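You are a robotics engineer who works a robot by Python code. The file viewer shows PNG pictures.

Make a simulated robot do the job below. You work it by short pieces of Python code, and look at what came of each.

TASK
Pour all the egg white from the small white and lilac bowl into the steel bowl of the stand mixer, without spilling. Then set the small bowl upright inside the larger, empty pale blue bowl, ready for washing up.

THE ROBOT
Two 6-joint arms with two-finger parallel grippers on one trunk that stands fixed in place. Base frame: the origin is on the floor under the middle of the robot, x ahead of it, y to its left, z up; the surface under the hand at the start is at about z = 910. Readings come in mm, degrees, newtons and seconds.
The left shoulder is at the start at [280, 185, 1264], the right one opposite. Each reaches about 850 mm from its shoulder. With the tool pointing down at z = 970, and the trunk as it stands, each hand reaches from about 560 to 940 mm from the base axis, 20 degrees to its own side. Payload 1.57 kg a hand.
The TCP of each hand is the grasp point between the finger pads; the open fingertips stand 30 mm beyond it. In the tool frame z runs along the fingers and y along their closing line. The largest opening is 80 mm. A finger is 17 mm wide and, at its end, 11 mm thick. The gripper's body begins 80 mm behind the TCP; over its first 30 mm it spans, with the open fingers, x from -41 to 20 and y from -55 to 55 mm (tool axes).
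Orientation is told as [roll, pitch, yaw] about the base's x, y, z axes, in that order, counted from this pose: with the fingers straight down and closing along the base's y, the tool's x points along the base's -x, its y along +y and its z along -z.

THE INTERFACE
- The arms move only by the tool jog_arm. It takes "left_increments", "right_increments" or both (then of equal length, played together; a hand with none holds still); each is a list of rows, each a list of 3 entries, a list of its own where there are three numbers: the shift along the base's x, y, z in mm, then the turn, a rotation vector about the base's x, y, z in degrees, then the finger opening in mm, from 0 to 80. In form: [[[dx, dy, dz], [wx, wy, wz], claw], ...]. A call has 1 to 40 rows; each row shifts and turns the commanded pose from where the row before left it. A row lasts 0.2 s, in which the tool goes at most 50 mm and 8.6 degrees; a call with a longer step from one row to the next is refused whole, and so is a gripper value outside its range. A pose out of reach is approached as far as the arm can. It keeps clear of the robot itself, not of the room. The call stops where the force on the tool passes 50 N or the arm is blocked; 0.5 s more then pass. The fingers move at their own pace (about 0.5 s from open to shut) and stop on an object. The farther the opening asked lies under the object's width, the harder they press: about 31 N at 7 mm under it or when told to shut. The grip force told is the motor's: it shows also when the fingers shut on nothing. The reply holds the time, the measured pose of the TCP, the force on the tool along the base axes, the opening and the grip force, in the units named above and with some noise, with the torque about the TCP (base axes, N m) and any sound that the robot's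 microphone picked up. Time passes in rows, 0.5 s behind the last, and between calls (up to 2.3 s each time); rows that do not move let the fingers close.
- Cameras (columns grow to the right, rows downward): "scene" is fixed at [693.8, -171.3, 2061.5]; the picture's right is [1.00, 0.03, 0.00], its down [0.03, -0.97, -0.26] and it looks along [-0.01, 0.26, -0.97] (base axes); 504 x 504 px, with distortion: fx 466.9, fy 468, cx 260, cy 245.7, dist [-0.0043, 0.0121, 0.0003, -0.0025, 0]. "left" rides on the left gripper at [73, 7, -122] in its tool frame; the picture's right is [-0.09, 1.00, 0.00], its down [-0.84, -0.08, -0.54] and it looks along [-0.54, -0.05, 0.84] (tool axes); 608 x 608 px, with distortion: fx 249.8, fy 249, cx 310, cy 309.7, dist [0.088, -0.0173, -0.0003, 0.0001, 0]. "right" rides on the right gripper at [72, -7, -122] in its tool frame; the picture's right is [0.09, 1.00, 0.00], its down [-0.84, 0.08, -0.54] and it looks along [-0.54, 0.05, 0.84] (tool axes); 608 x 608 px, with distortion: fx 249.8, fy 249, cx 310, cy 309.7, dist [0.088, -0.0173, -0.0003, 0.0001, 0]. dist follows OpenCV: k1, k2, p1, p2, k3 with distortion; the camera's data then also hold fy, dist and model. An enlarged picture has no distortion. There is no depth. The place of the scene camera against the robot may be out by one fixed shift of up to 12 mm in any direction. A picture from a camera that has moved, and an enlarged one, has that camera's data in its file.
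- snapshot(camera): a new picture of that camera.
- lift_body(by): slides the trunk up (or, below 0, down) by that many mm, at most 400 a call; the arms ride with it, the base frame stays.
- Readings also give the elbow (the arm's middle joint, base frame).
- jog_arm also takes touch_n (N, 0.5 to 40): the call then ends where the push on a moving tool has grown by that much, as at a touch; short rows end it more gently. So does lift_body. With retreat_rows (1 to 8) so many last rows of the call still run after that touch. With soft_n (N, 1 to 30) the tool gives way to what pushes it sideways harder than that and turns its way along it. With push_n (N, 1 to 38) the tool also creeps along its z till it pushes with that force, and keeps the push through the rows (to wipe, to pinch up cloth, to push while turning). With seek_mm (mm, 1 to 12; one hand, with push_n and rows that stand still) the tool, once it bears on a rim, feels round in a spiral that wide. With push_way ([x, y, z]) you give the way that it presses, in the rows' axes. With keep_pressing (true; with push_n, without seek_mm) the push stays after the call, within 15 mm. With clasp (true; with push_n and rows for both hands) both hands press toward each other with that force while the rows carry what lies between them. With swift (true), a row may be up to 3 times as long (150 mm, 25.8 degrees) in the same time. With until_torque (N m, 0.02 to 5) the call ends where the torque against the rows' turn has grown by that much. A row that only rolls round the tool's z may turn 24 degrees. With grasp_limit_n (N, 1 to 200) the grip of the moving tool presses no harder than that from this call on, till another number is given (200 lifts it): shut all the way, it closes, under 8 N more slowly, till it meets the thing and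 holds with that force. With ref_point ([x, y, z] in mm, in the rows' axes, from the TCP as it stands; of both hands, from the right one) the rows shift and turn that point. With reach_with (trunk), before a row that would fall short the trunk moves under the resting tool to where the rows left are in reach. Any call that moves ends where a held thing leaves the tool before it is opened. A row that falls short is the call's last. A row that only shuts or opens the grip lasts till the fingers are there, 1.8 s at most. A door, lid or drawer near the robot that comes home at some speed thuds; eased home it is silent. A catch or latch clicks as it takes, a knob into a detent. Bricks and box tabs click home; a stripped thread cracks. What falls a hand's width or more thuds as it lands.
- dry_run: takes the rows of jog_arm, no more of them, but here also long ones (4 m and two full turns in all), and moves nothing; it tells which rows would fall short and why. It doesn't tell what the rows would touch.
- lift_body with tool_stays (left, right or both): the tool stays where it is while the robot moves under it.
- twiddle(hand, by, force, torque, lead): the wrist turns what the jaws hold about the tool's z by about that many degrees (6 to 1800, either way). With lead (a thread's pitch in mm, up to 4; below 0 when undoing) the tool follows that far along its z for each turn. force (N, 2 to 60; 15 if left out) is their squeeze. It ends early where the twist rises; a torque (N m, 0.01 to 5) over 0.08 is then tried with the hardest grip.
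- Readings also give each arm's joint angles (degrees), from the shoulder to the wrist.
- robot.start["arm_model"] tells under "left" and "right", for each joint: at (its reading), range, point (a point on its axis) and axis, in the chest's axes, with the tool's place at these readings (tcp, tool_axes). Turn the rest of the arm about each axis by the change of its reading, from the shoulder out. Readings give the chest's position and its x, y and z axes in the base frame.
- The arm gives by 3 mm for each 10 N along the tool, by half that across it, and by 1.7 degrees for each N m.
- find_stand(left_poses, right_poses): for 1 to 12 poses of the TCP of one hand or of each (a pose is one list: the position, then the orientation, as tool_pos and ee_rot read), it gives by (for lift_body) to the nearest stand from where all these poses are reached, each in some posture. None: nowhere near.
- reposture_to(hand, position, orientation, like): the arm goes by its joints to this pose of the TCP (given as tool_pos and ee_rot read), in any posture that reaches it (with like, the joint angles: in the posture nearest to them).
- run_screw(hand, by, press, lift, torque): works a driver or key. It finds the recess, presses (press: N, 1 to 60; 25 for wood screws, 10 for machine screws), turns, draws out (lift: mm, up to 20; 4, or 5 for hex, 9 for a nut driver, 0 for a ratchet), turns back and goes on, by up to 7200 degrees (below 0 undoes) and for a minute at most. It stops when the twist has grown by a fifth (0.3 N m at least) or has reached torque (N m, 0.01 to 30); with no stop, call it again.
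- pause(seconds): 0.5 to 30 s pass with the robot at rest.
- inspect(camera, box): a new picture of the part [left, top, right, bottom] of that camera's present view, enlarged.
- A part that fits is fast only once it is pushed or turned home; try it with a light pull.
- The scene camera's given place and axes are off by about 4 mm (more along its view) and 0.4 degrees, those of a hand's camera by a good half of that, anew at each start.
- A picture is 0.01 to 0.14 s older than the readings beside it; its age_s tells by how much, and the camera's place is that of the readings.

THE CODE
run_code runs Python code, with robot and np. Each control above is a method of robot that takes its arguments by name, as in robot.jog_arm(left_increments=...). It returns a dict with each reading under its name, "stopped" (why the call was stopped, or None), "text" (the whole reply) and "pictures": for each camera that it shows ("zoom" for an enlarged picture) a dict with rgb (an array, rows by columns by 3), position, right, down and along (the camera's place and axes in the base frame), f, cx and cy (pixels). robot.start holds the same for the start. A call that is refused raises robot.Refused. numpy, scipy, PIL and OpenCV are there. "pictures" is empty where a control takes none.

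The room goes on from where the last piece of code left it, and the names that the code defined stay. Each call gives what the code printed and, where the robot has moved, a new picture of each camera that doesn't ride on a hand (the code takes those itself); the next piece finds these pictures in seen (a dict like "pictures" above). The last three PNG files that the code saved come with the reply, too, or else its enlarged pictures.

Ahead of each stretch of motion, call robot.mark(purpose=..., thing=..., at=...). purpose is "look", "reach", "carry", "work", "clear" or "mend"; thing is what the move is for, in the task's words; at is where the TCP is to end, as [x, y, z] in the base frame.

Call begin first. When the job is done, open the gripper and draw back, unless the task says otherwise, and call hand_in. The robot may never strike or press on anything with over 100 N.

Request:
begin()

```text
The code runs in /workdir/runs/start0.
t: 0.0
left_tool_pos: [551.2, 197.2, 1447.0]
left_ee_rot: [-0.1, -0.1, 0.0]
left_contact_force: [-0.5, -0.3, -0.4]
left_ft_torque: [0.01, -0.02, -0.02]
left_width: 79.9
left_finger_force: 0.1
left_joint angles: [2.6, -8.4, 0.0, 90.1, 0.0, 98.3, -2.6]
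left_elbow: [268.9, 183.3, 1594.1]
right_tool_pos: [531.0, -299.6, 1387.8]
right_ee_rot: [0.0, 0.0, 0.0]
right_contact_force: [-0.8, 0.3, 0.2]
right_ft_torque: [0.03, 0.02, 0.0]
right_width: 80.0
right_finger_force: 0.0
right_joint angles: [24.4, -9.2, 0.0, 102.6, 0.0, 86.7, -24.5]
right_elbow: [262.8, -177.3, 1594.3]
trunk travel left (down, up): [-859.0, 131.0]
chest position: [279.4, 0.6, 1263.3]
chest axes: [[1.0, 0.0, -0.0001], [0.0, 1.0, 0.0], [0.0001, 0.0, 1.0]]
at 0 s; pictures: scene
```

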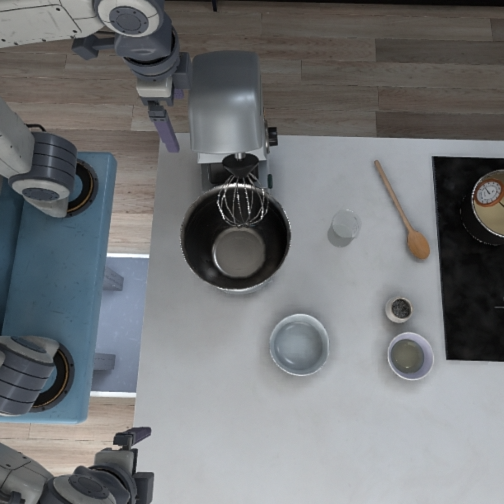

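```python
from PIL import Image
print(robot.start.keys())
print(robot.start['arm_model'])
def save(p,name): Image.fromarray(p['rgb']).save(name)
z1=robot.inspect(camera='scene',box=[360,280,460,400])['pictures']['zoom']
z2=robot.inspect(camera='scene',box=[160,130,320,310])['pictures']['zoom']
z3=robot.inspect(camera='scene',box=[250,295,350,395])['pictures']['zoom']
for z in (z1,z2,z3): print({k:(v if k!='rgb' else v.shape) for k,v in z.items()})
save(z1,'z1.png');save(z2,'z2.png');save(z3,'z3.png')
```

```text
dict_keys(['stopped', 'text', 't', 'left_tool_pos', 'left_ee_rot', 'left_contact_force', 'left_ft_torque', 'left_width', 'left_finger_force', 'left_joint angles', 'left_elbow', 'right_tool_pos', 'right_ee_rot', 'right_contact_force', 'right_ft_torque', 'right_width', 'right_finger_force', 'right_joint angles', 'right_elbow', 'trunk travel left (down, up)', 'chest position', 'chest axes', 'pictures', 'arm_model'])
{'left': {'at': [2.57, -8.37, 0.0, 90.1, -0.01, 98.27, -2.57], 'range': [[-112.0, 112.0], [-18.0, 155.0], [0.0, 0.0], [2.0, 147.0], [-164.0, 164.0], [-115.0, 115.0], [-172.0, 172.0]], 'point': [[-0.1, 185.0, -99.9], [-0.1, 185.0, 0.1], [-14.4, 184.4, 97.6], [-12.8, 184.4, 330.4], [74.3, 188.3, 378.9], [270.2, 197.1, 407.4], [270.2, 197.1, 337.4]], 'axis': [[-0.0001, 0.0, 1.0], [-0.0448, 0.999, 0.0], [0.0, 0.0, 0.0], [-0.0448, 0.999, 0.0], [-0.9886, -0.0443, -0.1439], [-0.0448, 0.999, 0.0001], [0.0, -0.0001, 1.0]], 'slides': [False, False, False, False, False, False, False], 'tcp': [270.2, 197.2, 182.4], 'tool_axes': [[-1.0, 0.0, 0.0], [0.0, 1.0, 0.0001], [0.0, 0.0001, -1.0]]}, 'right': {'at': [24.45, -9.24, 0.0, 102.59, -0.01, 86.65, -24.45], 'range': [[-112.0, 112.0], [-18.0, 155.0], [0.0, 0.0], [2.0, 147.0], [-164.0, 164.0], [-115.0, 115.0], [-172.0,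 172.0]], 'point': [[-0.1, -185.0, -99.9], [-0.1, -185.0, 0.1], [-14.5, -178.4, 97.4], [-16.2, -177.7, 330.2], [70.4, -217.0, 360.1], [250.5, -298.9, 348.6], [250.5, -298.9, 278.6]], 'axis': [[0.0001, 0.0, -1.0], [0.4139, 0.9103, 0.0], [0.0, 0.0, 0.0], [0.4139, 0.9103, 0.0], [0.9088, -0.4132, -0.0584], [0.4139, 0.9103, -0.0001], [-0.0001, 0.0, -1.0]], 'slides': [False, False, False, False, False, False, False], 'tcp': [250.4, -298.9, 123.6], 'tool_axes': [[-1.0, -0.0001, 0.0001], [-0.0001, 1.0, 0.0], [-0.0001, 0.0, -1.0]]}}
{'position': array([ 693.8, -171.3, 2061.5]), 'right': array([0.9996, 0.0272, 0.    ]), 'down': array([ 0.0263, -0.9658, -0.2578]), 'along': array([-0.007 ,  0.2577, -0.9662]), 'f': 1961.4, 'cx': -380.2, 'cy': -143.9, 'age_s': 0.123, 'rgb': (504, 504, 3)}
{'position': array([ 693.8, -171.3, 2061.5]), 'right': array([0.9996, 0.0272, 0.    ]), 'down': array([ 0.0263, -0.9658, -0.2578]), 'along': array([-0.007 ,  0.2577, -0.9662]), 'f': 1309.4, 'cx': 307.6, 'cy': 323.9, 'age_s': 0.123, 'rgb': (504, 504, 3)}
{'position': array([ 693.8, -171.3, 2061.5]), 'right': array([0.9996, 0.0272, 0.    ]), 'down': array([ 0.0263, -0.9658, -0.2578]), 'along': array([-0.007 ,  0.2577, -0.9662]), 'f': 2347.9, 'cx': 50.0, 'cy': -246.8, 'age_s': 0.123, 'rgb': (504, 504, 3)}
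at 0 s; pictures: z1.png, z2.png, z3.png
```

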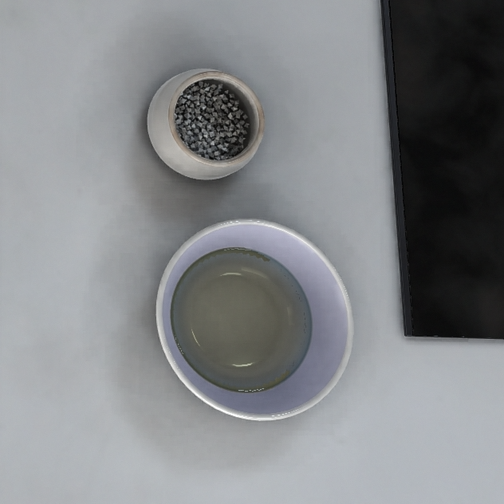

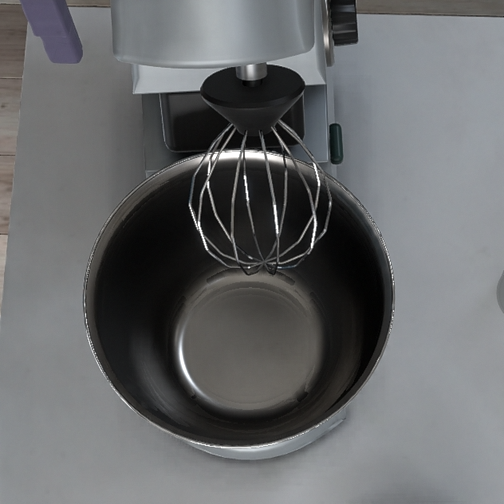

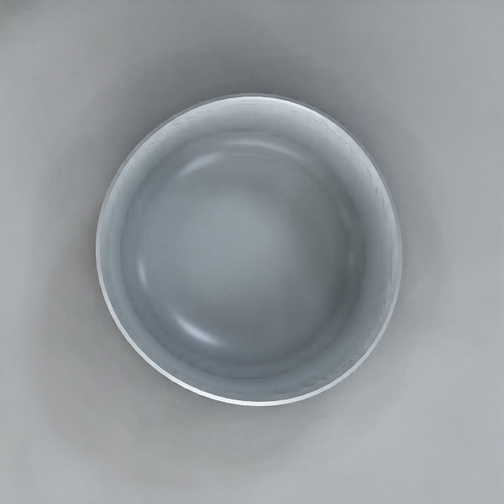

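```python
L0=robot.snapshot(camera='left')['pictures']['left']
R0=robot.snapshot(camera='right')['pictures']['right']
S0=robot.snapshot(camera='scene')['pictures']['scene']
for z in (L0,R0,S0): print({k:(v if k!='rgb' else v.shape) for k,v in z.items()})
save(L0,'L0.png');save(R0,'R0.png')
Image.fromarray(S0['rgb']).resize((1008,1008),Image.LANCZOS).save('S0.png')
```

```text
{'position': array([ 477.1,  203.2, 1567.9]), 'right': array([0.0913, 0.9959, 0.001 ]), 'down': array([ 0.8368, -0.0772,  0.5421]), 'along': array([ 0.5399, -0.0486, -0.8403]), 'f': 249.8, 'cx': 310.0, 'cy': 309.7, 'fy': 249.0, 'dist': array([ 0.088 , -0.0173, -0.0003,  0.0001,  0.    ]), 'model': 'radial', 'age_s': 0.052, 'rgb': (608, 608, 3)}
{'position': array([ 457.6, -306.1, 1509.1]), 'right': array([-0.0917,  0.9957, -0.0019]), 'down': array([0.8374, 0.0782, 0.5409]), 'along': array([ 0.5388,  0.0479, -0.8411]), 'f': 249.8, 'cx': 310.0, 'cy': 309.7, 'fy': 249.0, 'dist': array([ 0.088 , -0.0173, -0.0003,  0.0001,  0.    ]), 'model': 'radial', 'age_s': 0.041, 'rgb': (608, 608, 3)}
{'position': array([ 693.8, -171.3, 2061.5]), 'right': array([0.9996, 0.0272, 0.    ]), 'down': array([ 0.0263, -0.9658, -0.2578]), 'along': array([-0.007 ,  0.2577, -0.9662]), 'f': 466.9, 'cx': 260.0, 'cy': 245.7, 'fy': 468.0, 'dist': array([-0.0043,  0.0121,  0.0003, -0.0025,  0.    ]), 'model': 'radial', 'age_s': 0.123, 'rgb': (504, 504, 3)}
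at 0 s; pictures: L0.png, R0.png, S0.png
```

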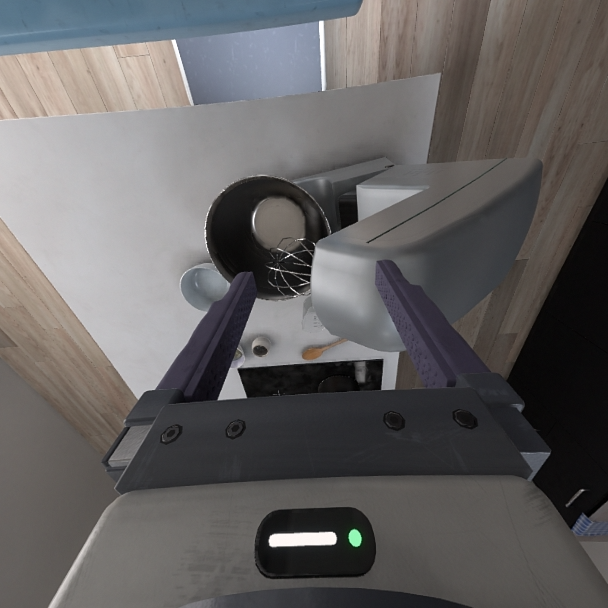

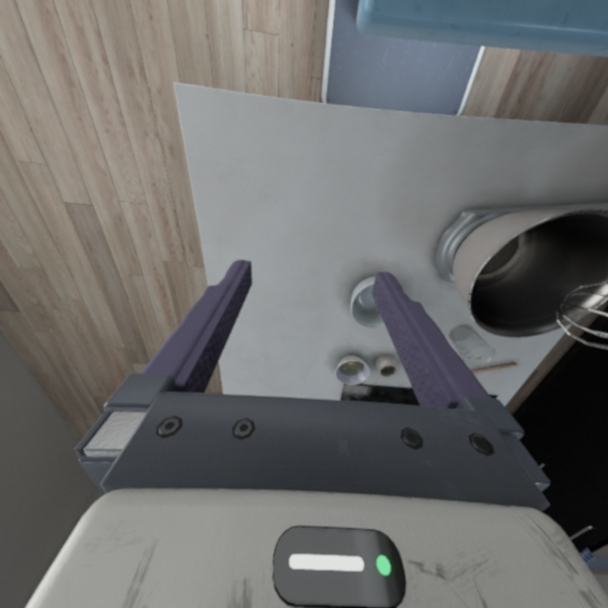

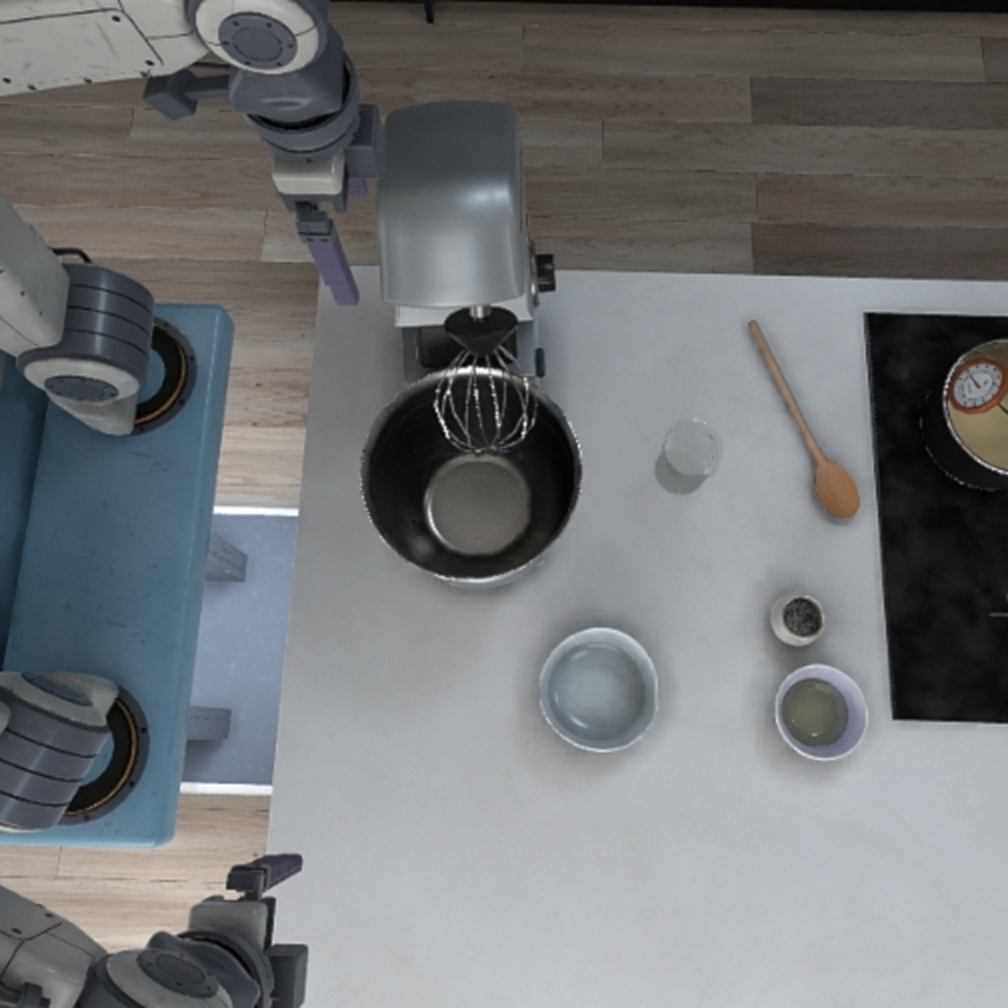

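```python
r1=robot.inspect(camera='right',box=[320,325,410,415])['pictures']['zoom']
r2=robot.inspect(camera='right',box=[420,180,608,368])['pictures']['zoom']
l1=robot.inspect(camera='left',box=[170,155,350,335])['pictures']['zoom']
for z in (r1,r2,l1): print({k:(v if k!='rgb' else v.shape) for k,v in z.items()})
save(r1,'z1.png');save(r2,'z2.png');save(l1,'z3.png')
```

```text
{'position': array([ 457.6, -306.1, 1509.1]), 'right': array([-0.0917,  0.9957, -0.0019]), 'down': array([0.8374, 0.0782, 0.5409]), 'along': array([ 0.5388,  0.0479, -0.8411]), 'f': 1706.7, 'cx': -66.9, 'cy': -103.8, 'age_s': 0.041, 'rgb': (608, 608, 3)}
{'position': array([ 457.6, -306.1, 1509.1]), 'right': array([-0.0917,  0.9957, -0.0019]), 'down': array([0.8374, 0.0782, 0.5409]), 'along': array([ 0.5388,  0.0479, -0.8411]), 'f': 829.8, 'cx': -329.9, 'cy': 417.3, 'age_s': 0.041, 'rgb': (608, 608, 3)}
{'position': array([ 477.1,  203.2, 1567.9]), 'right': array([0.0913, 0.9959, 0.001 ]), 'down': array([ 0.8368, -0.0772,  0.5421]), 'along': array([ 0.5399, -0.0486, -0.8403]), 'f': 861.0, 'cx': 470.5, 'cy': 519.6, 'age_s': 0.052, 'rgb': (608, 608, 3)}
at 0 s; pictures: z1.png, z2.png, z3.png
```

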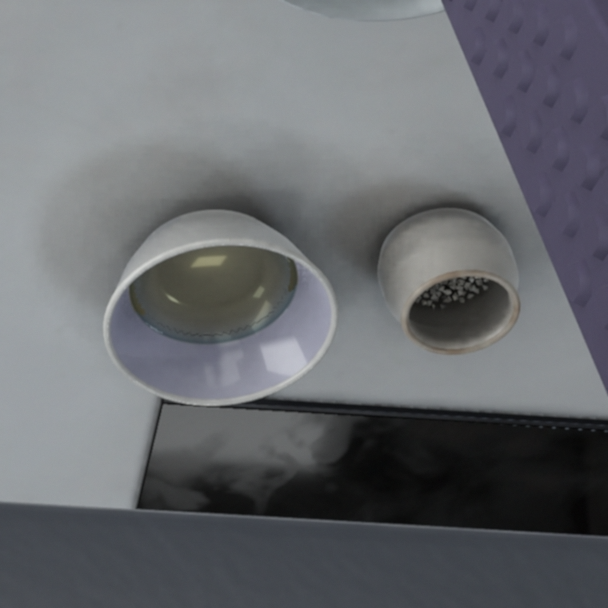

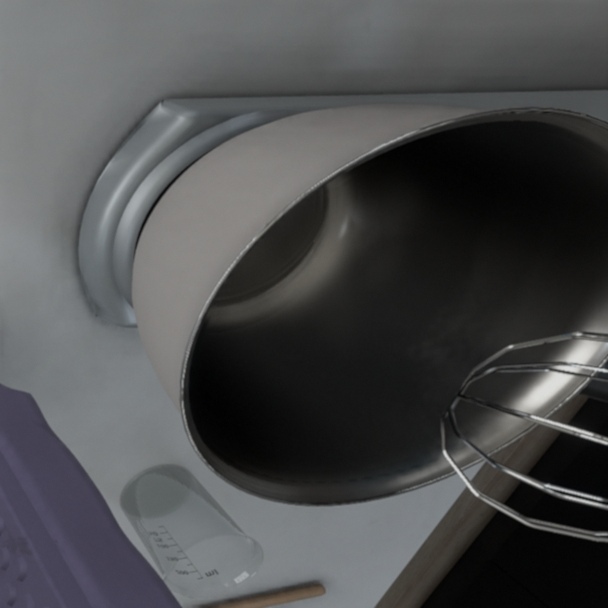

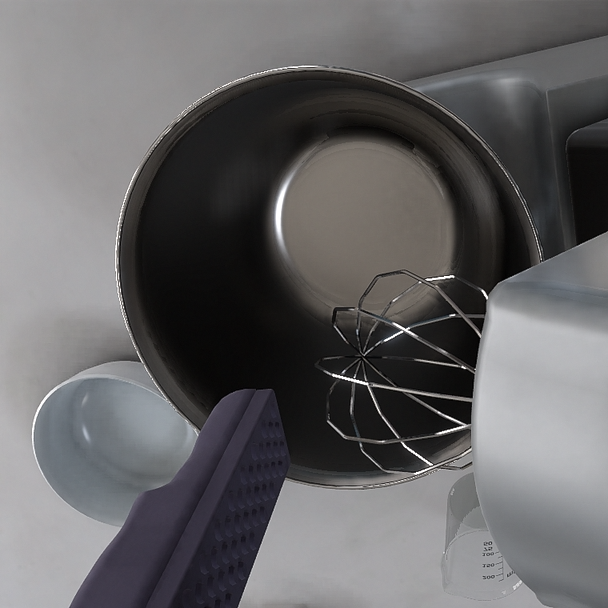

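```python
import cv2
from scipy.optimize import least_squares
from scipy.spatial.transform import Rotation as Rot
def ray(c,uv):
    uv=np.atleast_2d(np.array(uv,float))
    if 'dist' in c:
        K=np.array([[c['f'],0,c['cx']],[0,c['fy'],c['cy']],[0,0,1]])
        n=cv2.undistortPoints(uv.reshape(-1,1,2),K,np.array(c['dist'])).reshape(-1,2)
    else:
        n=(uv-[c['cx'],c['cy']])/c['f']
    d=n[:,:1]*c['right']+n[:,1:]*c['down']+c['along']
    return d/np.linalg.norm(d,axis=1,keepdims=True)
def onz(c,uv,z):
    d=ray(c,uv); t=(z-c['position'][2])/d[:,2]
    return c['position']+d*t[:,None]
def proj(c,P):
    P=np.atleast_2d(P)-c['position']
    X=np.stack([P@c['right'],P@c['down'],P@c['along']],1)
    if 'dist' in c:
        K=np.array([[c['f'],0,c['cx']],[0,c['fy'],c['cy']],[0,0,1]])
        return cv2.projectPoints(X,np.zeros(3),np.zeros(3),K,np.array(c['dist']))[0].reshape(-1,2)
    return X[:,:2]/X[:,2:]*c['f']+[c['cx'],c['cy']]
def tri(obs):
    A=np.zeros((3,3));b=np.zeros(3)
    for c,uv in obs:
        d=ray(c,uv)[0];M=np.eye(3)-np.outer(d,d);A+=M;b+=M@c['position']
    p=np.linalg.solve(A,b)
    return p,[np.linalg.norm(np.cross(p-c['position'],ray(c,uv)[0])) for c,uv in obs]
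def fitcirc(obs,x0):
    def res(p):
        o=[]
        for c,uv in obs:
            Q=onz(c,uv,p[2]);o+=list(np.hypot(Q[:,0]-p[0],Q[:,1]-p[1])-p[3])
        return o
    r=least_squares(res,x0);return r.x,np.round(r.fun,1)
def fit2(c,uv,z):
    Q=onz(c,uv,z)
    r=least_squares(lambda p:np.hypot(Q[:,0]-p[0],Q[:,1]-p[1])-p[2],[Q[:,0].mean(),Q[:,1].mean(),50]);return np.round(r.x,1),np.round(np.std(r.fun),2)
sm_s=[(156,305),(245,219),(354,330),(265,420),(180,248),(320,250),(328,393),(185,383)]
sm_r=[(104,330),(220,239),(337,312),(215,406),(135,272),(300,258),(300,375),(135,382)]
print('small',fitcirc([(z1,sm_s),(r1,sm_r)],[1050,-130,970,55]))
for z in (950,960,970,980): print(z,fit2(z1,sm_s,z),fit2(r1,sm_r,z))
st_s=[(83,300),(240,150),(395,295),(240,449),(130,192),(350,190),(350,402),(130,409)]
st_r=[(180,400),(320,505),(520,108),(330,178),(235,263),(215,472),(440,480),(420,132)]
st_l=[(116,255),(310,65),(543,258),(340,489),(170,125),(470,130),(165,393),(420,476)]
print('steel',fitcirc([(z2,st_s),(r2,st_r),(l1,st_l)],[650,100,1100,110]))
for z in (1090,1100,1110,1120): print(z,fit2(z2,st_s,z),fit2(r2,st_r,z),fit2(l1,st_l,z))
bl_s=[(95,250),(250,93),(403,250),(250,406),(140,140),(358,140),(358,361),(140,360)]
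bl_l=[(32,435),(50,392),(105,375),(45,478),(110,525),(75,509),(150,387)]
print('blue',fitcirc([(z3,bl_s),(l1,bl_l)],[780,-110,970,70]))
for z in (950,960,970,980): print(z,fit2(z3,bl_s,z),fit2(l1,bl_l,z))
print('whisk tip',tri([(z2,(262,264)),(l1,(361,356))]))
print('hob corner',tri([(z1,(404,336)),(r1,(162,400))]))
pp_s=[(168,115),(213,71),(265,122),(218,168)]
pp_r=[(401,315),(465,270),(521,305),(455,354)]
print('pepper',fitcirc([(z1,pp_s),(r1,pp_r)],[1030,-20,960,25]))
```

```text
small (array([1042.01895457, -124.32892257,  948.98611641,   54.18104198]), array([-1.4, -4.9,  2.5,  4.7, -4.3, -2.2,  4.5,  1.8, -5.3,  1.9,  4.9,
        0.4, -3. ,  3.7,  2. , -5. ]))
950 (array([1043.3, -129.1,   54.1]), np.float64(0.25)) (array([1039.1, -120. ,   54. ]), np.float64(0.71))
960 (array([1040.1, -129.4,   53.6]), np.float64(0.24)) (array([1028.7, -123.3,   53. ]), np.float64(0.69))
970 (array([1037. , -129.8,   53.1]), np.float64(0.24)) (array([1018.3, -126.7,   52. ]), np.float64(0.68))
980 (array([1033.8, -130.2,   52.7]), np.float64(0.24)) (array([1007.9, -130. ,   51.1]), np.float64(0.67))
steel (array([ 630.81829785,  111.81196246, 1100.00355714,  118.35530122]), array([-1.7, -4.7,  3.8,  5.9, -3.8,  0.9,  5.8,  3.4, -4.5, -0.9,  3.4,
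       -2.1, -3.8, -4.2,  3. , -0. , -0.8,  2.2,  1.6, -0.9,  0.4,  1.5,
       -3.3, -1.1]))
1090 (array([633.1, 110. , 120.7]), np.float64(0.64)) (array([632.6, 127.9, 122.3]), np.float64(0.46)) (array([632.6, 111.5, 120.8]), np.float64(0.64))
1100 (array([633.7, 107.1, 119.4]), np.float64(0.63)) (array([628.5, 117.5, 119.4]), np.float64(0.45)) (array([629.3, 113.4, 118.3]), np.float64(0.63))
1110 (array([634.3, 104.2, 118.2]), np.float64(0.62)) (array([624.3, 107.2, 116.4]), np.float64(0.44)) (array([626.1, 115.4, 115.7]), np.float64(0.62))
1120 (array([635. , 101.4, 116.9]), np.float64(0.62)) (array([620.1,  96.8, 113.5]), np.float64(0.43)) (array([622.8, 117.3, 113.2]), np.float64(0.6))
blue (array([ 784.82924571, -109.26708579,  952.85099231,   70.74502616]), array([ 1.1,  0.1, -0.1,  0.4, -0.4,  0.3, -0.4,  1.6, -1.5, -0.4, -0.4,
       -0.7,  0.5,  0.4, -0.5]))
950 (array([ 784.5, -109.4,   71.2]), np.float64(0.52)) (array([ 787. , -110. ,   71.1]), np.float64(0.4))
960 (array([ 783.7, -110. ,   70.6]), np.float64(0.52)) (array([ 782. , -104.9,   70. ]), np.float64(0.4))
970 (array([ 782.9, -110.6,   70. ]), np.float64(0.51)) (array([777. , -99.9,  68.8]), np.float64(0.39))
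980 (array([ 782.1, -111.1,   69.3]), np.float64(0.51)) (array([772. , -94.8,  67.7]), np.float64(0.38))
whisk tip (array([ 651.95528417,  126.33737068, 1119.46164137]), [np.float64(0.8450931207552463), np.float64(0.8450931207554107)])
hob corner (array([1137.99287939, -130.95238898,  911.4473068 ]), [np.float64(4.5983284203588015), np.float64(4.598328420358829)])
pepper (array([1025.6491439 ,  -14.63521055,  947.86662242,   27.73890999]), array([-2.8, -5. ,  2.9,  4.7, -5.5,  2. ,  5.2, -1.6]))
at 0 s; pictures: none, as the robot has not moved
```

```python
z4=robot.inspect(camera='scene',box=[130,40,320,230])['pictures']['zoom']
l2=robot.inspect(camera='left',box=[260,130,560,430])['pictures']['zoom']
r3=robot.inspect(camera='right',box=[518,265,608,355])['pictures']['zoom']
save(z4,'z1.png');save(l2,'z2.png');save(r3,'z3.png')
print('whisk tip',tri([(z2,(262,264)),(l1,(361,356)),(r2,(458,397))]))
```

```text
whisk tip (array([ 649.11299148,  126.98585479, 1130.77713932]), [np.float64(5.318094316769217), np.float64(1.9306324022398063), np.float64(3.8851199293944174)])
at 0 s; pictures: z1.png, z2.png, z3.png
```

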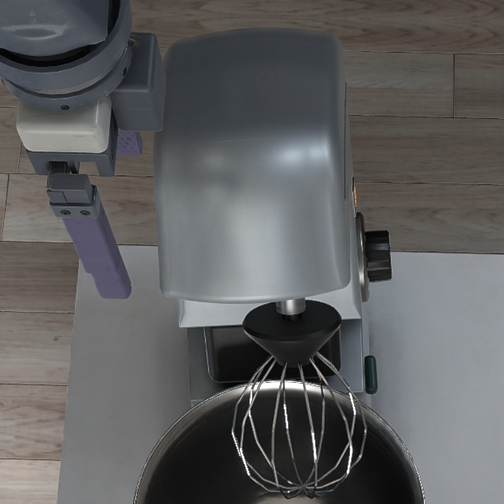

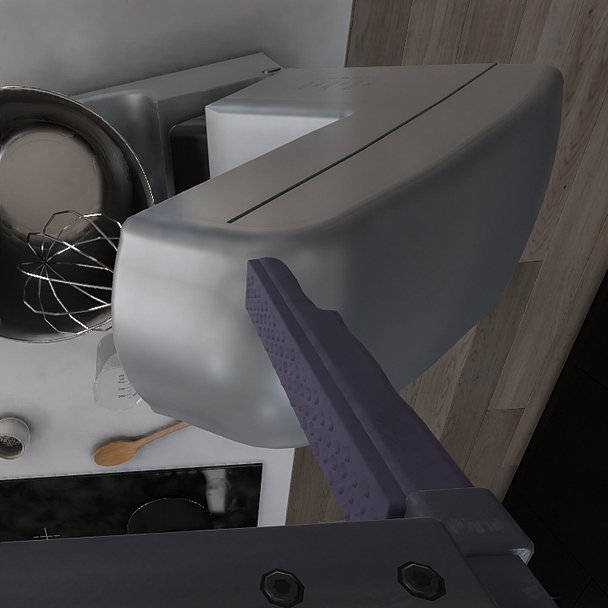

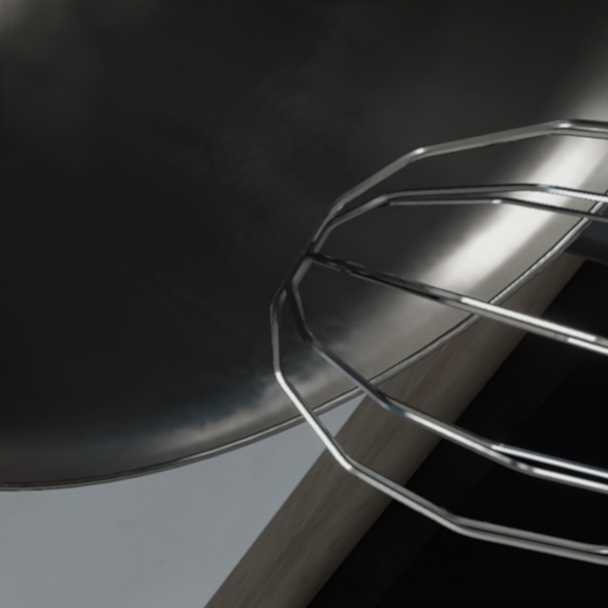

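```python
def adj(c,d):
    c2=dict(c);R=Rot.from_rotvec(np.radians(d[3:6])).as_matrix()
    c2['position']=c['position']+d[:3]
    for k in('right','down','along'):c2[k]=R@c[k]
    return c2
circs={'small':([('s',z1,sm_s),('r',r1,sm_r)],[1042,-124,950,54]),
'steel':([('s',z2,st_s),('r',r2,st_r),('l',l1,st_l)],[630,111,1100,118]),
'blue':([('s',z3,bl_s),('l',l1,bl_l)],[784,-109,953,71]),
'pep':([('s',z1,pp_s),('r',r1,pp_r)],[1025,-14,948,27])}
pts={'whisk':([('s',z2,(262,264)),('l',l1,(361,356)),('r',r3,(308,256))],[650,126,1130]),
'hob':([('s',z1,(404,336)),('r',r1,(162,400))],[1138,-131,911]),
'corner':([('s',z4,(80,245)),('l',L0,(440.5,73))],[420,450,910]),
}
def BA(circs,pts,cams='slr'):
    n=6*len(cams)
    x0=np.concatenate([np.zeros(n)]+[v[1] for v in circs.values()]+[v[1] for v in pts.values()])
    def res(x):
        D={k:x[6*i:6*i+6] for i,k in enumerate(cams)};o=[]
        for k in cams:
            o+=list(D[k][:3]/(7 if k=='s' else 2))+list(D[k][3:]/(0.35 if k=='s' else 0.25))
        i=n
        for obs,_ in circs.values():
            p=x[i:i+4];i+=4
            for k,c,uv in obs:
                Q=onz(adj(c,D[k]),uv,p[2]);o+=list((np.hypot(Q[:,0]-p[0],Q[:,1]-p[1])-p[3])/0.7)
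        for obs,_ in pts.values():
            p=x[i:i+3];i+=3
            for k,c,uv in obs:
                c2=adj(c,D[k]);o+=list(np.cross(p-c2['position'],ray(c2,uv)[0])/1.2)
        return np.array(o)
    r=least_squares(res,x0);x=r.x
    sd=np.sqrt(np.diag(np.linalg.inv(r.jac.T@r.jac)))
    D={k:x[6*i:6*i+6] for i,k in enumerate(cams)}
    for k in cams:print(k,np.round(D[k],2))
    i=n;out={}
    for k in circs:print(k,np.round(x[i:i+4],1),np.round(sd[i:i+4],1));out[k]=x[i:i+4];i+=4
    for k in pts:print(k,np.round(x[i:i+3],1),np.round(sd[i:i+3],1));out[k]=x[i:i+3];i+=3
    print('rms',np.sqrt(np.mean(r.fun**2)))
    return D,out
D,G=BA(circs,pts)
print('head front left corner',tri([(adj(z4,D['s']),(162,293)),(adj(l2,D['l']),(124,222))]))
print('head front right corner',tri([(adj(z4,D['s']),(348,287)),(adj(l2,D['l']),(155,412))]))
# liquid
lq_s=[(171,318),(240,247),(312,322),(245,393),(191,267),(292,270),(293,371),(192,371)]
lq_r=[(129,290),(210,343),(298,275),(160,332),(265,327),(288,303),(140,313)]
print('liq',fitcirc([(adj(z1,D['s']),lq_s),(adj(r1,D['r']),lq_r)],[1040,-125,930,40]))
```

```text
s [-4.97  7.46 -6.83 -0.01  0.13 -0.01]
l [-0.76  0.12  1.99 -0.26  0.04 -0.24]
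r [ 1.16 -0.73 -1.43  0.02 -0.06  0.08]
small [1030.9 -122.6  958.4   53.2] [5.1 2.5 5.8 0.5]
steel [ 627.2  111.3 1104.5  117.8] [2.2 2.2 3.6 0.7]
blue [ 774.8 -103.8  972.7   69.2] [3.2 2.1 5.4 0.5]
pep [1016.4  -14.   955.1   27.1] [4.9 2.6 5.6 0.3]
whisk [ 645.9  126.3 1134.4] [2.3 2.4 3.7]
hob [1125.8 -129.   920.8] [6.5 2.8 7.1]
corner [397.9 454.7 904.5] [ 3.9  8.7 16.6]
rms 0.6374230460921658
head front left corner (array([ 558.39264805,  200.91216762, 1314.93957508]), [np.float64(0.24612321490920233), np.float64(0.2461232149090599)])
head front right corner (array([ 680.13389358,  209.77752908, 1313.50405993]), [np.float64(0.8856780341554252), np.float64(0.885678034155514)])
liq (array([1031.41256176, -122.16504389,  932.28497752,   39.37373134]), array([-0.3,  0.1, -0.2,  0.4, -1. ,  1.2, -1. ,  1.3,  0.2,  0.4,  0.2,
        0.1,  0.3, -0.8, -1. ]))
at 0 s; pictures: none, as the robot has not moved
```

```python
AM=robot.start['arm_model']['right']
CH=np.array(robot.start['chest position'])
def fk(q,ch=CH):
    R=np.eye(3);t=np.zeros(3);P=[]
    for i in range(7):
        p=np.array(AM['point'][i]);P.append(R@p+t+ch)
        a=np.array(AM['axis'][i])
        if np.linalg.norm(a)<.5: continue
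        Ri=Rot.from_rotvec(a/np.linalg.norm(a)*np.radians(q[i]-AM['at'][i])).as_matrix()
        t=t+R@(p-Ri@p);R=R@Ri
    return R@np.array(AM['tcp'])+t+ch,R@np.array(AM['tool_axes']).T,P
idx=[0,1,3,4,5,6];lo=np.array(AM['range'])[idx,0];hi=np.array(AM['range'])[idx,1]
def ik(p,R,q0,ch=CH):
    def full(x):q=np.zeros(7);q[idx]=x;return q
    def res(x):
        pp,RR,_=fk(full(x),ch);return np.r_[pp-p,200*Rot.from_matrix(RR@R.T).as_rotvec()]
    r=least_squares(res,np.clip(np.array(q0)[idx],lo+.01,hi-.01),bounds=(lo,hi));return full(r.x),np.linalg.norm(r.fun)
Z=np.array([0,0,1.])
def u(a):return np.array([np.cos(np.radians(a)),np.sin(np.radians(a)),0])
def RV(v):return Rot.from_rotvec(np.radians(v)).as_matrix()
def grasp(phi,al,be,sgn,depth=20,Rm=52):
    er=u(phi);et=u(phi+90);a=np.radians(al);b=np.radians(be)
    w=-np.cos(a)*Z-np.sin(a)*er;n=np.cos(a)*er-np.sin(a)*Z
    z=np.cos(b)*w+np.sin(b)*et;y=sgn*n;x=np.cross(y,z)
    return Rm*er+z*(depth-30),np.stack([x,y,z],1)
C=G['small'][:3]
q0=np.array(robot.start['right_joint angles'])
for phi,be in((175,0),(185,0),(200,0),(200,15),(215,25)):
  for sgn in(1,-1):
    o,R=grasp(phi,24,be,sgn);q,e=ik(C+o,R,[0,60,0,30,0,60,0]);print(phi,be,sgn,np.round(R[:,0],2),np.round(q),round(e,1))
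# whisk vertices
La,Ra,Sa=adj(l1,D['l']),adj(r3,D['r']),adj(z2,D['s'])
for a,b in(((317,365),(278,373)),((335,309),(338,205)),((334,322),(418,152)),((328,420),(312,340)),((328,395),(290,290)),((333,375),(347,465))):
    print(tri([(La,a),(Ra,b)]))
for z in (1200,1250,1280): print(z,onz(Sa,[(253,125),(251,70)],z))
```

```text
175 0 1 [-0.09 -1.   -0.  ] [ -7.  83.   0.  32.  -7.  41. -73.] 0.0
175 0 -1 [0.09 1.   0.  ] [ -7.  83.   0.  32.  -7.  41. 107.] 0.0
185 0 1 [ 0.09 -1.    0.  ] [ -5.  82.   0.  35.   0.  39. -91.] 0.0
185 0 -1 [-0.09  1.    0.  ] [-5. 82.  0. 35.  0. 39. 89.] 0.0
200 0 1 [ 0.34 -0.94  0.  ] [  -1.   86.    0.   27.   11.   45. -115.] 0.0
200 0 -1 [-0.34  0.94  0.  ] [-1. 86.  0. 27. 11. 45. 65.] 0.0
200 15 1 [ 0.23 -0.94  0.24] [ -7.  80.   0.  40. -17.  34. -88.] 0.0
200 15 -1 [-0.23  0.94 -0.24] [ -7.  80.   0.  40. -17.  34.  92.] 0.0
215 25 1 [ 0.38 -0.84  0.39] [ -6.  78.   0.  48. -29.  24. -90.] 0.0
215 25 -1 [-0.38  0.84 -0.39] [ -6.  78.   0.  48. -29.  24.  90.] 0.0
(array([ 651.69587128,  105.33635988, 1159.70275038]), [np.float64(11.825370536956928), np.float64(11.825370536956852)])
(array([ 623.50740285,  117.37143219, 1139.21331126]), [np.float64(5.466593937255668), np.float64(5.466593937255574)])
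(array([ 615.70403191,  119.06697498, 1148.97375289]), [np.float64(5.21855775270505), np.float64(5.218557752704799)])
(array([ 660.73518668,  109.80616062, 1163.9048394 ]), [np.float64(6.738803558228247), np.float64(6.738803558228405)])
(array([ 653.12396156,  109.52206506, 1151.96035206]), [np.float64(5.738262562470337), np.float64(5.738262562470256)])
(array([ 657.58542379,  114.35233645, 1176.7147307 ]), [np.float64(18.117470739090354), np.float64(18.11747073908992)])
1200 [[ 638.4227429   207.84252855 1200.        ]
 [ 635.39812337  250.0433355  1200.        ]]
1250 [[ 641.37185269  186.09821189 1250.        ]
 [ 638.5241798   225.83018227 1250.        ]]
1280 [[ 643.14131856  173.05162189 1280.        ]
 [ 640.39981366  211.30229033 1280.        ]]
at 0 s; pictures: none, as the robot has not moved
```

```python
ST=G['steel']
WS=[((645,150,1168),53),((643,170,1198),46),((641,200,1240),40)]
def bowlpts():
    P=[]
    for r,h in((53.5,0),(48,-14),(42,-26),(33,-38),(24,-47)):
        P+=[r*u(a)+h*Z for a in range(0,360,10)]
    return np.array(P)
BP=bowlpts()
# tool spheres (tool frame)
TS=[((0,0,z),16) for z in(15,0,-20,-40,-60)]+[((x,y,z),12) for x in(-32,12) for y in(-45,0,45) for z in(-88,-110)]+[((0,0,z),55) for z in(-130,-170,-225)]+[((75,-7,-125),32),((-55,0,-150),35)]
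def dist_env(P,r):
    dw=min((np.linalg.norm(P-np.array(c),axis=1)-R-r).min() for c,R in WS)
    rr=np.hypot(P[:,0]-ST[0],P[:,1]-ST[1])
    ds=(np.hypot(rr-ST[3],np.maximum(P[:,2]-ST[2],0))-r).min()
    dh=(np.linalg.norm(np.maximum(np.maximum(np.array([555,195,1200])-P,P-np.array([690,450,1420])),0),axis=1)-r).min()
    return dw,ds,dh
def clear(Cb,Rb,p,R):
    a=dist_env(Cb+BP@Rb.T,0);b=dist_env(p+np.array([t[0] for t in TS])@R.T,np.array([t[1] for t in TS]))
    return np.round(np.minimum(a,b))
def pourpose(lip,th,tilt,yaw):
    Rb=RV(u(th+90)*tilt)@RV(Z*yaw)
    return np.array(lip)-Rb@(53*u(th-yaw)),Rb
for phi,be,sgn,yaw,th,lip in((180,0,1,0,-50,(590,50)),(180,0,1,-20,-40,(590,55)),(180,0,-1,0,-50,(590,50)),(180,0,1,0,-35,(590,55)),(180,0,1,-45,-45,(590,55))):
    print(phi,be,sgn,yaw,th,lip)
    o,Rg=grasp(phi,24,be,sgn);q,e=ik(C+o,Rg,[0,60,0,30,0,60,0])
    for tilt,lz in((0,1185),(30,1150),(50,1130),(70,1120),(90,1118),(105,1118)):
        Cb,Rb=pourpose([*lip,lz],th,tilt,yaw);p=Cb+Rb@o;R=Rb@Rg
        q,e=ik(p,R,q);print('  ',tilt,np.round(p),np.round(q),round(e,1),clear(Cb,Rb,p,R),np.round(fk(q)[2][5]))
```

```text
180 0 1 0 -50 (590, 50)
   0 [ 500.   91. 1194.] [-65.   7.   0. 129. -36.  39.   2.] 0.0 [ 3. 39. 53.] [ 408.   91. 1400.]
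   30 [ 510.   78. 1202.] [-40.   2.   0. 133.  28.  29. -68.] 0.0 [ 1. 33. 61.] [ 490.   -7. 1410.]
   50 [ 525.   61. 1204.] [ -22.    7.    0.  133.   57.   46. -103.] 0.0 [ 0. 33. 73.] [ 548.  -76. 1381.]
   70 [ 543.   39. 1207.] [  -8.   19.    0.  129.   63.   66. -116.] 0.0 [ 5. 30. 85.] [ 601. -138. 1332.]
   90 [ 563.   15. 1207.] [   0.   34.    0.  122.   64.   85. -120.] 0.0 [12. 29. 97.] [ 641. -187. 1266.]
   105 [ 578.   -2. 1202.] [   4.   45.    0.  117.   65.   97. -121.] 0.0 [ 18.  28. 107.] [ 661. -211. 1205.]
180 0 1 -20 -40 (590, 55)
   0 [ 497.  108. 1194.] [-68.  14.   0. 119. -32.  50.  19.] 0.0 [ 9. 36. 55.] [ 411.  140. 1400.]
   30 [ 511.   96. 1211.] [-46.   8.   0. 120.  11.  45. -30.] 0.0 [ 6. 30. 45.] [ 513.   54. 1432.]
   50 [ 531.   79. 1217.] [-29.  13.   0. 117.  34.  57. -58.] 0.0 [ 3. 30. 72.] [ 589.  -10. 1415.]
   70 [ 557.   58. 1222.] [-16.  24.   0. 110.  45.  75. -72.] 0.0 [ 2. 31. 82.] [ 662.  -71. 1374.]
   90 [ 585.   34. 1224.] [ -8.  37.   0. 101.  51.  93. -78.] 0.0 [ 5. 30. 94.] [ 722. -122. 1310.]
   105 [ 605.   17. 1218.] [ -4.  48.   0.  94.  55. 106. -79.] 0.0 [ 10.  30. 102.] [ 754. -149. 1248.]
180 0 -1 0 -50 (590, 50)
   0 [ 500.   91. 1194.] [-62.   7.   0. 127. -29.  39. 172.] 14.0 [ 3. 39. 53.] [ 424.   87. 1408.]
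   30 [ 510.   78. 1202.] [-40.   2.   0. 133.  28.  29. 112.] 0.0 [ 1. 33. 61.] [ 490.   -7. 1410.]
   50 [ 525.   61. 1204.] [-22.   7.   0. 133.  57.  46.  77.] 0.0 [ 0. 33. 73.] [ 548.  -76. 1381.]
   70 [ 543.   39. 1207.] [ -8.  19.   0. 129.  63.  66.  64.] 0.0 [ 5. 30. 85.] [ 601. -139. 1332.]
   90 [ 563.   15. 1207.] [  0.  34.   0. 122.  64.  85.  60.] 0.0 [12. 29. 97.] [ 641. -187. 1266.]
   105 [ 578.   -2. 1202.] [  4.  45.   0. 117.  65.  97.  59.] 0.0 [ 18.  28. 107.] [ 661. -211. 1205.]
180 0 1 0 -35 (590, 55)
   0 [ 491.   85. 1194.] [-66.   6.   0. 131. -36.  39.   4.] 0.0 [14. 35. 59.] [ 399.   85. 1400.]
   30 [ 505.   75. 1207.] [-41.   4.   0. 128.  20.  39. -60.] 0.0 [10. 28. 63.] [ 506.   11. 1423.]
   50 [ 525.   61. 1212.] [-25.  12.   0. 122.  40.  56. -85.] 0.0 [ 7. 28. 73.] [ 585.  -44. 1401.]
   70 [ 551.   43. 1216.] [-13.  24.   0. 114.  47.  76. -95.] 0.0 [ 4. 31. 84.] [ 658.  -96. 1357.]
   90 [ 579.   23. 1217.] [ -6.  38.   0. 103.  51.  94. -97.] 0.0 [ 4. 30. 94.] [ 717. -137. 1292.]
   105 [ 600.    9. 1211.] [ -3.  50.   0.  95.  55. 107. -96.] 0.0 [  7.  30. 102.] [ 748. -159. 1230.]
180 0 1 -45 -45 (590, 55)
   0 [ 513.  132. 1194.] [-66.  24.   0. 104. -25.  64.  35.] 0.0 [ 5. 37. 11.] [ 448.  197. 1400.]
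   30 [ 526.  119. 1212.] [-47.  16.   0. 107.   7.  56.  -2.] 0.0 [ 1. 32. 14.] [ 543.  102. 1436.]
   50 [ 545.  100. 1219.] [-33.  19.   0. 107.  29.  63. -27.] 0.0 [-0. 32. 59.] [ 615.   30. 1422.]
   70 [ 570.   75. 1226.] [-20.  27.   0. 102.  42.  78. -44.] 0.0 [ 1. 32. 81.] [ 684.  -39. 1382.]
   90 [ 596.   49. 1227.] [-11.  39.   0.  94.  49.  95. -53.] 0.0 [ 7. 30. 93.] [ 742.  -97. 1319.]
   105 [ 616.   29. 1221.] [ -6.  50.   0.  88.  54. 107. -56.] 0.0 [ 11.  30. 102.] [ 773. -128. 1256.]
at 0 s; pictures: none, as the robot has not moved
```

```python
def draw(c,curves,name,sc=1,pts=()):
    im=cv2.resize(c['rgb'],None,fx=sc,fy=sc,interpolation=cv2.INTER_CUBIC).copy()
    for P in curves:
        uv=(proj(c,P)+.5)*sc-.5
        cv2.polylines(im,[np.round(uv*16).astype(np.int32)],False,(255,0,0),1,cv2.LINE_AA,4)
    for P in pts:
        for x in (proj(c,P)+.5)*sc-.5: cv2.circle(im,tuple(int(v) for v in np.round(x)),2,(0,255,0),-1)
    if name: Image.fromarray(im).save(name)
    return im
def ring(c,r,n=Z):
    n=np.array(n,float);n/=np.linalg.norm(n);a=np.cross(n,[0,1,0.01]);a/=np.linalg.norm(a);b=np.cross(n,a)
    t=np.linspace(0,2*np.pi,73)[:,None];return np.array(c)+r*(np.cos(t)*a+np.sin(t)*b)
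tip=G['whisk'];ax=np.array([-0.04,np.sin(np.radians(35)),np.cos(np.radians(35))])
WR=[ring(tip+ax*h,r,ax) for h,r in((4,22),(16,39),(36,48),(65,44),(95,27),(125,33))]
ims=[draw(c,WR,None) for c in(La,Ra)]
Image.fromarray(np.hstack(ims)).save('z1.png');draw(Sa,WR,'z2.png')
for phi,be,yaw,th,lip in((180,0,0,-25,(570,55)),(200,0,0,-25,(570,55)),(200,0,30,-25,(570,55)),(200,15,0,-25,(570,55)),(215,20,0,-25,(570,55)),(230,30,0,-25,(570,55))):
    print(phi,be,yaw,th,lip)
    o,Rg=grasp(phi,24,be,1);q,e=ik(C+o,Rg,[0,60,0,30,0,60,0]);print('   g',np.round(q),round(e,1))
    for tilt,lz in((0,1185),(30,1150),(50,1130),(70,1120),(90,1118),(105,1118)):
        Cb,Rb=pourpose([*lip,lz],th,tilt,yaw);p=Cb+Rb@o;R=Rb@Rg
        q,e=ik(p,R,q);print('  ',tilt,np.round(p),np.round(q),round(e,1),clear(Cb,Rb,p,R),np.round(fk(q)[2][5]))
```

```text
180 0 0 -25 (570, 55)
   g [ -6.  83.   0.  34.  -4.  40. -82.] 0.0
   0 [ 466.   77. 1194.] [-70.   3.   0. 134. -36.  40.   8.] 0.0 [38. 33. 71.] [ 374.   77. 1400.]
   30 [ 483.   70. 1210.] [-44.   3.   0. 127.  16.  45. -54.] 0.0 [35. 20. 72.] [ 494.   22. 1429.]
   50 [ 506.   59. 1215.] [-28.  12.   0. 119.  32.  62. -76.] 0.0 [32. 18. 77.] [ 584.  -20. 1411.]
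   70 [ 536.   45. 1221.] [-18.  26.   0. 108.  39.  81. -85.] 0.0 [25. 22. 85.] [ 669.  -60. 1369.]
   90 [ 568.   30. 1222.] [-11.  41.   0.  96.  44. 100. -86.] 0.0 [17. 24. 94.] [ 738.  -92. 1305.]
   105 [ 592.   18. 1216.] [ -9.  52.   0.  86.  48. 113. -84.] 0.0 [ 13.  24. 100.] [ 775. -110. 1243.]
200 0 0 -25 (570, 55)
   g [  -1.   86.    0.   27.   11.   45. -115.] 0.0
   0 [ 469.   58. 1194.] [-64.  -4.   0. 142. -36.  29. -16.] 0.0 [38. 33. 71.] [ 383.   27. 1400.]
   30 [ 485.   51. 1204.] [-35.   0.   0. 134.  30.  41. -92.] 0.0 [35. 20. 72.] [ 500.  -27. 1415.]
   50 [ 506.   41. 1207.] [ -21.   12.    0.  125.   41.   61. -108.] 0.0 [32. 18. 77.] [ 583.  -66. 1389.]
   70 [ 532.   29. 1210.] [ -12.   26.    0.  114.   44.   80. -112.] 0.0 [25. 22. 85.] [ 660. -102. 1341.]
   90 [ 562.   15. 1211.] [  -7.   41.    0.  102.   47.   98. -110.] 0.0 [17. 24. 94.] [ 720. -130. 1275.]
   105 [ 583.    5. 1205.] [  -5.   52.    0.   94.   51.  110. -108.] 0.0 [ 13.  24. 100.] [ 751. -144. 1214.]
200 0 30 -25 (570, 55)
   g [  -1.   86.    0.   27.   11.   45. -115.] 0.0
   0 [ 486.   34. 1194.] [ -45.   -8.    0.  146.    6.   18. -100.] 0.0 [38. 33. 71.] [ 427.  -36. 1400.]
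   30 [ 498.   29. 1192.] [ -21.    5.    0.  136.   47.   47. -148.] 0.0 [35. 20. 72.] [ 535.  -86. 1382.]
   50 [ 514.   21. 1188.] [ -11.   19.    0.  127.   49.   66. -152.] 0.0 [32. 18. 77.] [ 606. -119. 1338.]
   70 [ 534.   12. 1187.] [  -6.   34.    0.  117.   50.   84. -151.] 0.0 [25. 22. 85.] [ 664. -146. 1279.]
   90 [ 555.    2. 1186.] [  -3.   48.    0.  107.   52.  100. -146.] 0.0 [17. 24. 94.] [ 704. -165. 1209.]
   105 [ 571.   -5. 1181.] [  -2.   58.    0.  100.   55.  111. -142.] 0.0 [ 13.  24. 100.] [ 719. -172. 1151.]
200 15 0 -25 (570, 55)
   g [ -7.  80.   0.  40. -17.  34. -88.] 0.0
   0 [ 469.   61. 1194.] [-72.   5.   0. 134. -40.  47.  -5.] 0.0 [38. 33. 71.] [ 366.   85. 1392.]
   30 [ 484.   53. 1205.] [-46.   3.   0. 128.   6.  45. -63.] 0.0 [35. 20. 72.] [ 484.   30. 1429.]
   50 [ 505.   44. 1208.] [-30.  11.   0. 120.  25.  60. -89.] 0.0 [32. 18. 77.] [ 574.  -12. 1415.]
   70 [ 532.   31. 1212.] [ -19.   24.    0.  109.   33.   79. -100.] 0.0 [25. 22. 85.] [ 660.  -52. 1377.]
   90 [ 562.   17. 1212.] [ -12.   39.    0.   96.   38.   97. -104.] 0.0 [17. 24. 94.] [ 733.  -86. 1316.]
   105 [ 584.    7. 1207.] [  -9.   50.    0.   87.   42.  111. -104.] 0.0 [ 13.  24. 100.] [ 773. -105. 1256.]
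215 20 0 -25 (570, 55)
   g [  -4.   79.    0.   45.  -13.   26. -106.] 0.0
   0 [ 474.   48. 1194.] [-72.   2.   0. 139. -47.  43. -12.] 0.0 [38. 33. 71.] [ 360.   62. 1387.]
   30 [ 488.   42. 1199.] [-45.  -0.   0. 132.   6.  39. -78.] 0.0 [35. 20. 72.] [ 475.    8. 1421.]
   50 [ 507.   33. 1200.] [ -28.    9.    0.  125.   27.   55. -106.] 0.0 [32. 18. 77.] [ 562.  -33. 1408.]
   70 [ 532.   21. 1202.] [ -17.   22.    0.  114.   35.   74. -117.] 0.0 [25. 22. 85.] [ 647.  -72. 1371.]
   90 [ 558.    9. 1202.] [ -10.   37.    0.  101.   39.   92. -120.] 0.0 [17. 24. 94.] [ 718. -105. 1312.]
   105 [ 577.    0. 1197.] [  -7.   48.    0.   92.   42.  105. -120.] 0.0 [ 13.  24. 100.] [ 757. -123. 1253.]
230 30 0 -25 (570, 55)
   g [  -3.   77.    0.   52.  -21.   14. -111.] 0.0
   0 [ 482.   38. 1193.] [-74.   2.   0. 143. -59.  44. -12.] 0.0 [38. 33. 71.] [ 345.   50. 1371.]
   30 [ 495.   32. 1193.] [-46.  -2.   0. 137.  -3.  31. -81.] 0.0 [35. 20. 72.] [ 4.540e+02 -1.000e+00  1.412e+03]
   50 [ 511.   25. 1190.] [ -29.    6.    0.  130.   26.   46. -118.] 0.0 [32. 18. 77.] [ 540.  -41. 1404.]
   70 [ 532.   15. 1191.] [ -17.   18.    0.  119.   35.   65. -130.] 0.0 [25. 22. 85.] [ 624.  -80. 1373.]
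   90 [ 555.    4. 1190.] [ -10.   33.    0.  107.   39.   84. -134.] 0.0 [17. 24. 94.] [ 696. -114. 1319.]
   105 [ 572.   -4. 1186.] [  -6.   44.    0.   98.   41.   98. -134.] 0.0 [ 13.  24. 100.] [ 738. -133. 1264.]
at 0 s; pictures: z1.png, z2.png
```

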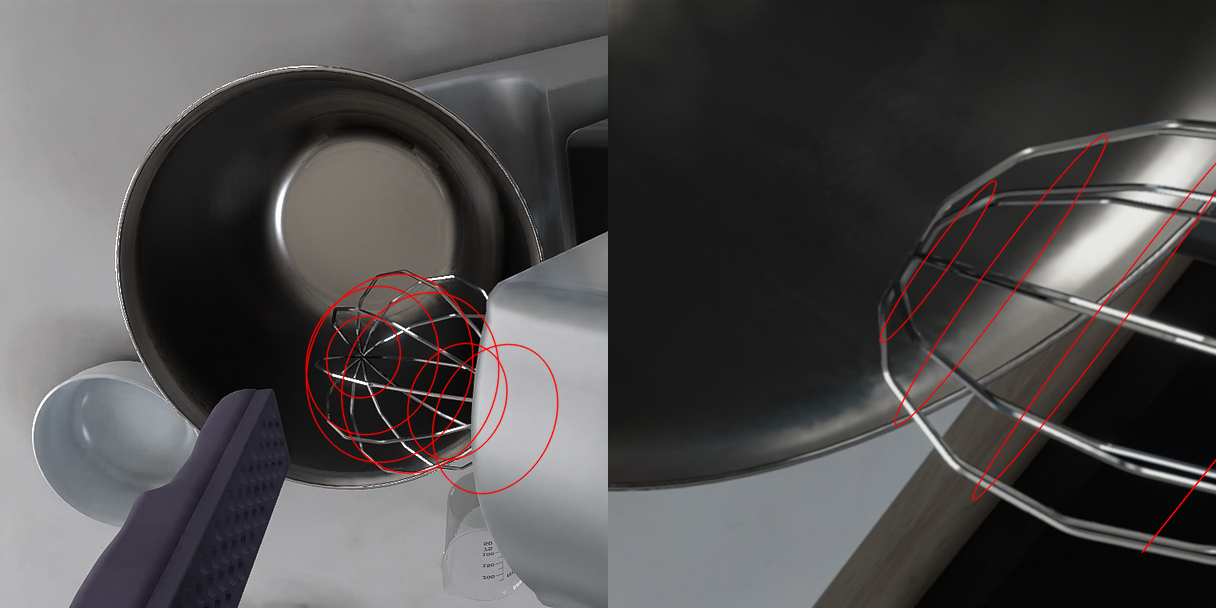

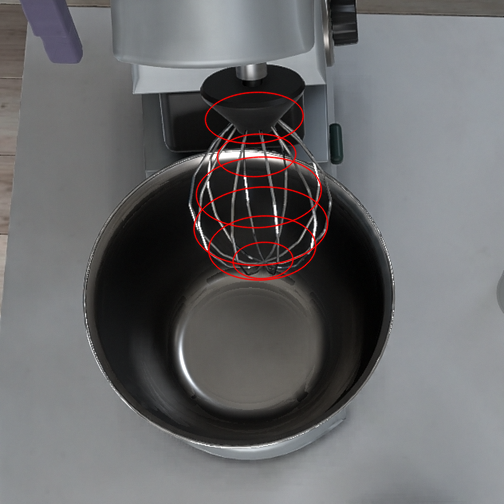

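```python
R00=np.diag([-1.,1,-1])
def pose(r):return np.array(r['right_tool_pos'],float),Rot.from_euler('xyz',r['right_ee_rot'],degrees=True).as_matrix()@R00
def eul(R):return Rot.from_matrix(R@R00.T).as_euler('xyz',degrees=True)
def rows_from(poses,ws):
    rows=[]
    for (p0,Ra_),(p1,Rb_),w in zip(poses[:-1],poses[1:],ws):
        rows.append([[float(v) for v in p1-p0],[float(v) for v in np.degrees(Rot.from_matrix(Rb_@Ra_.T).as_rotvec())],float(w)])
    return rows
def ease(n,k=0.25):
    t=(np.arange(n)+.5)/n;v=np.minimum(1,np.minimum(t,1-t)/k);v=np.sin(v*np.pi/2);return np.r_[0,np.cumsum(v)/v.sum()]
def slerp(Ra_,Rb_,s):return Rot.from_rotvec(s*Rot.from_matrix(Rb_@Ra_.T).as_rotvec()).as_matrix()@Ra_
def bez(P,s):
    P=[np.array(p,float) for p in P]
    while len(P)>1:P=[a+(b-a)*s for a,b in zip(P[:-1],P[1:])]
    return P[0]
def mx(rows):return len(rows),round(max(np.linalg.norm(r[0]) for r in rows),1),round(max(np.linalg.norm(r[1]) for r in rows),1)
def show(r):
    print({k:r[k] for k in r if k.startswith('right') or k in('t','stopped','chest position','sound')})
PHI=190
o,Rg=grasp(PHI,24,0,1);pg=C+o
p0,Rs=pose(robot.start)
pre=pg-Rg[:,2]*85
S=ease(18,0.2)
poses=[(bez([p0,pre-Rg[:,2]*110,pre],s),slerp(Rs,Rg,s)) for s in S]
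rows=rows_from(poses,[80]*18);print(mx(rows),pre,eul(Rg))
q=q0
for p,R in poses[::3]:
    q,e=ik(p,R,q);print(np.round(p),np.round(q),round(e,1),dist_env(p+np.array([t[0] for t in TS])@R.T,np.array([t[1] for t in TS])))
print(robot.dry_run(right_increments=rows+[[list(Rg[:,2]*92),[0,0,0],30]])['text'])
```

```text
(18, np.float64(53.3), np.float64(6.6)) [ 941.67395587 -138.35690282 1045.19906991] [-24.   0. 100.]
[ 531. -300. 1388.] [ 25.  -9.   0. 102.  -0.  87. -25.] 0.0 (np.float64(438.02978216274437), np.float64(389.55668407238085), np.float64(441.0494454251103))
[ 608. -267. 1336.] [ 13.   0.   0. 103.  -1.  74. -24.] 0.0 (np.float64(377.2848219873832), np.float64(323.45639654586404), np.float64(397.45617962919715))
[ 725. -219. 1253.] [  3.  18.   0.  96.  -4.  58. -31.] 0.0 (np.float64(295.25944834193564), np.float64(248.679561055333), np.float64(341.8265969114087))
[ 817. -183. 1181.] [ -2.  35.   0.  85.  -5.  48. -45.] 0.0 (np.float64(256.1430003459811), np.float64(215.30381961998117), np.float64(316.1385302510157))
[ 885. -157. 1120.] [ -4.  49.   0.  72.  -4.  41. -62.] 0.0 (np.float64(251.0289643469534), np.float64(188.82243362152207), np.float64(305.24382576106706))
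[ 928. -142. 1069.] [ -4.  59.   0.  63.   0.  36. -85.] 0.0 (np.float64(246.5301400449208), np.float64(188.96946333574942), np.float64(304.6276176657439))
[ 942. -138. 1045.] [  -3.   63.    0.   60.    5.   33. -101.] 0.0 (np.float64(246.1708213595894), np.float64(181.59001361091552), np.float64(307.6814902204899))
every row is in reach
at 0 s; pictures: scene
```

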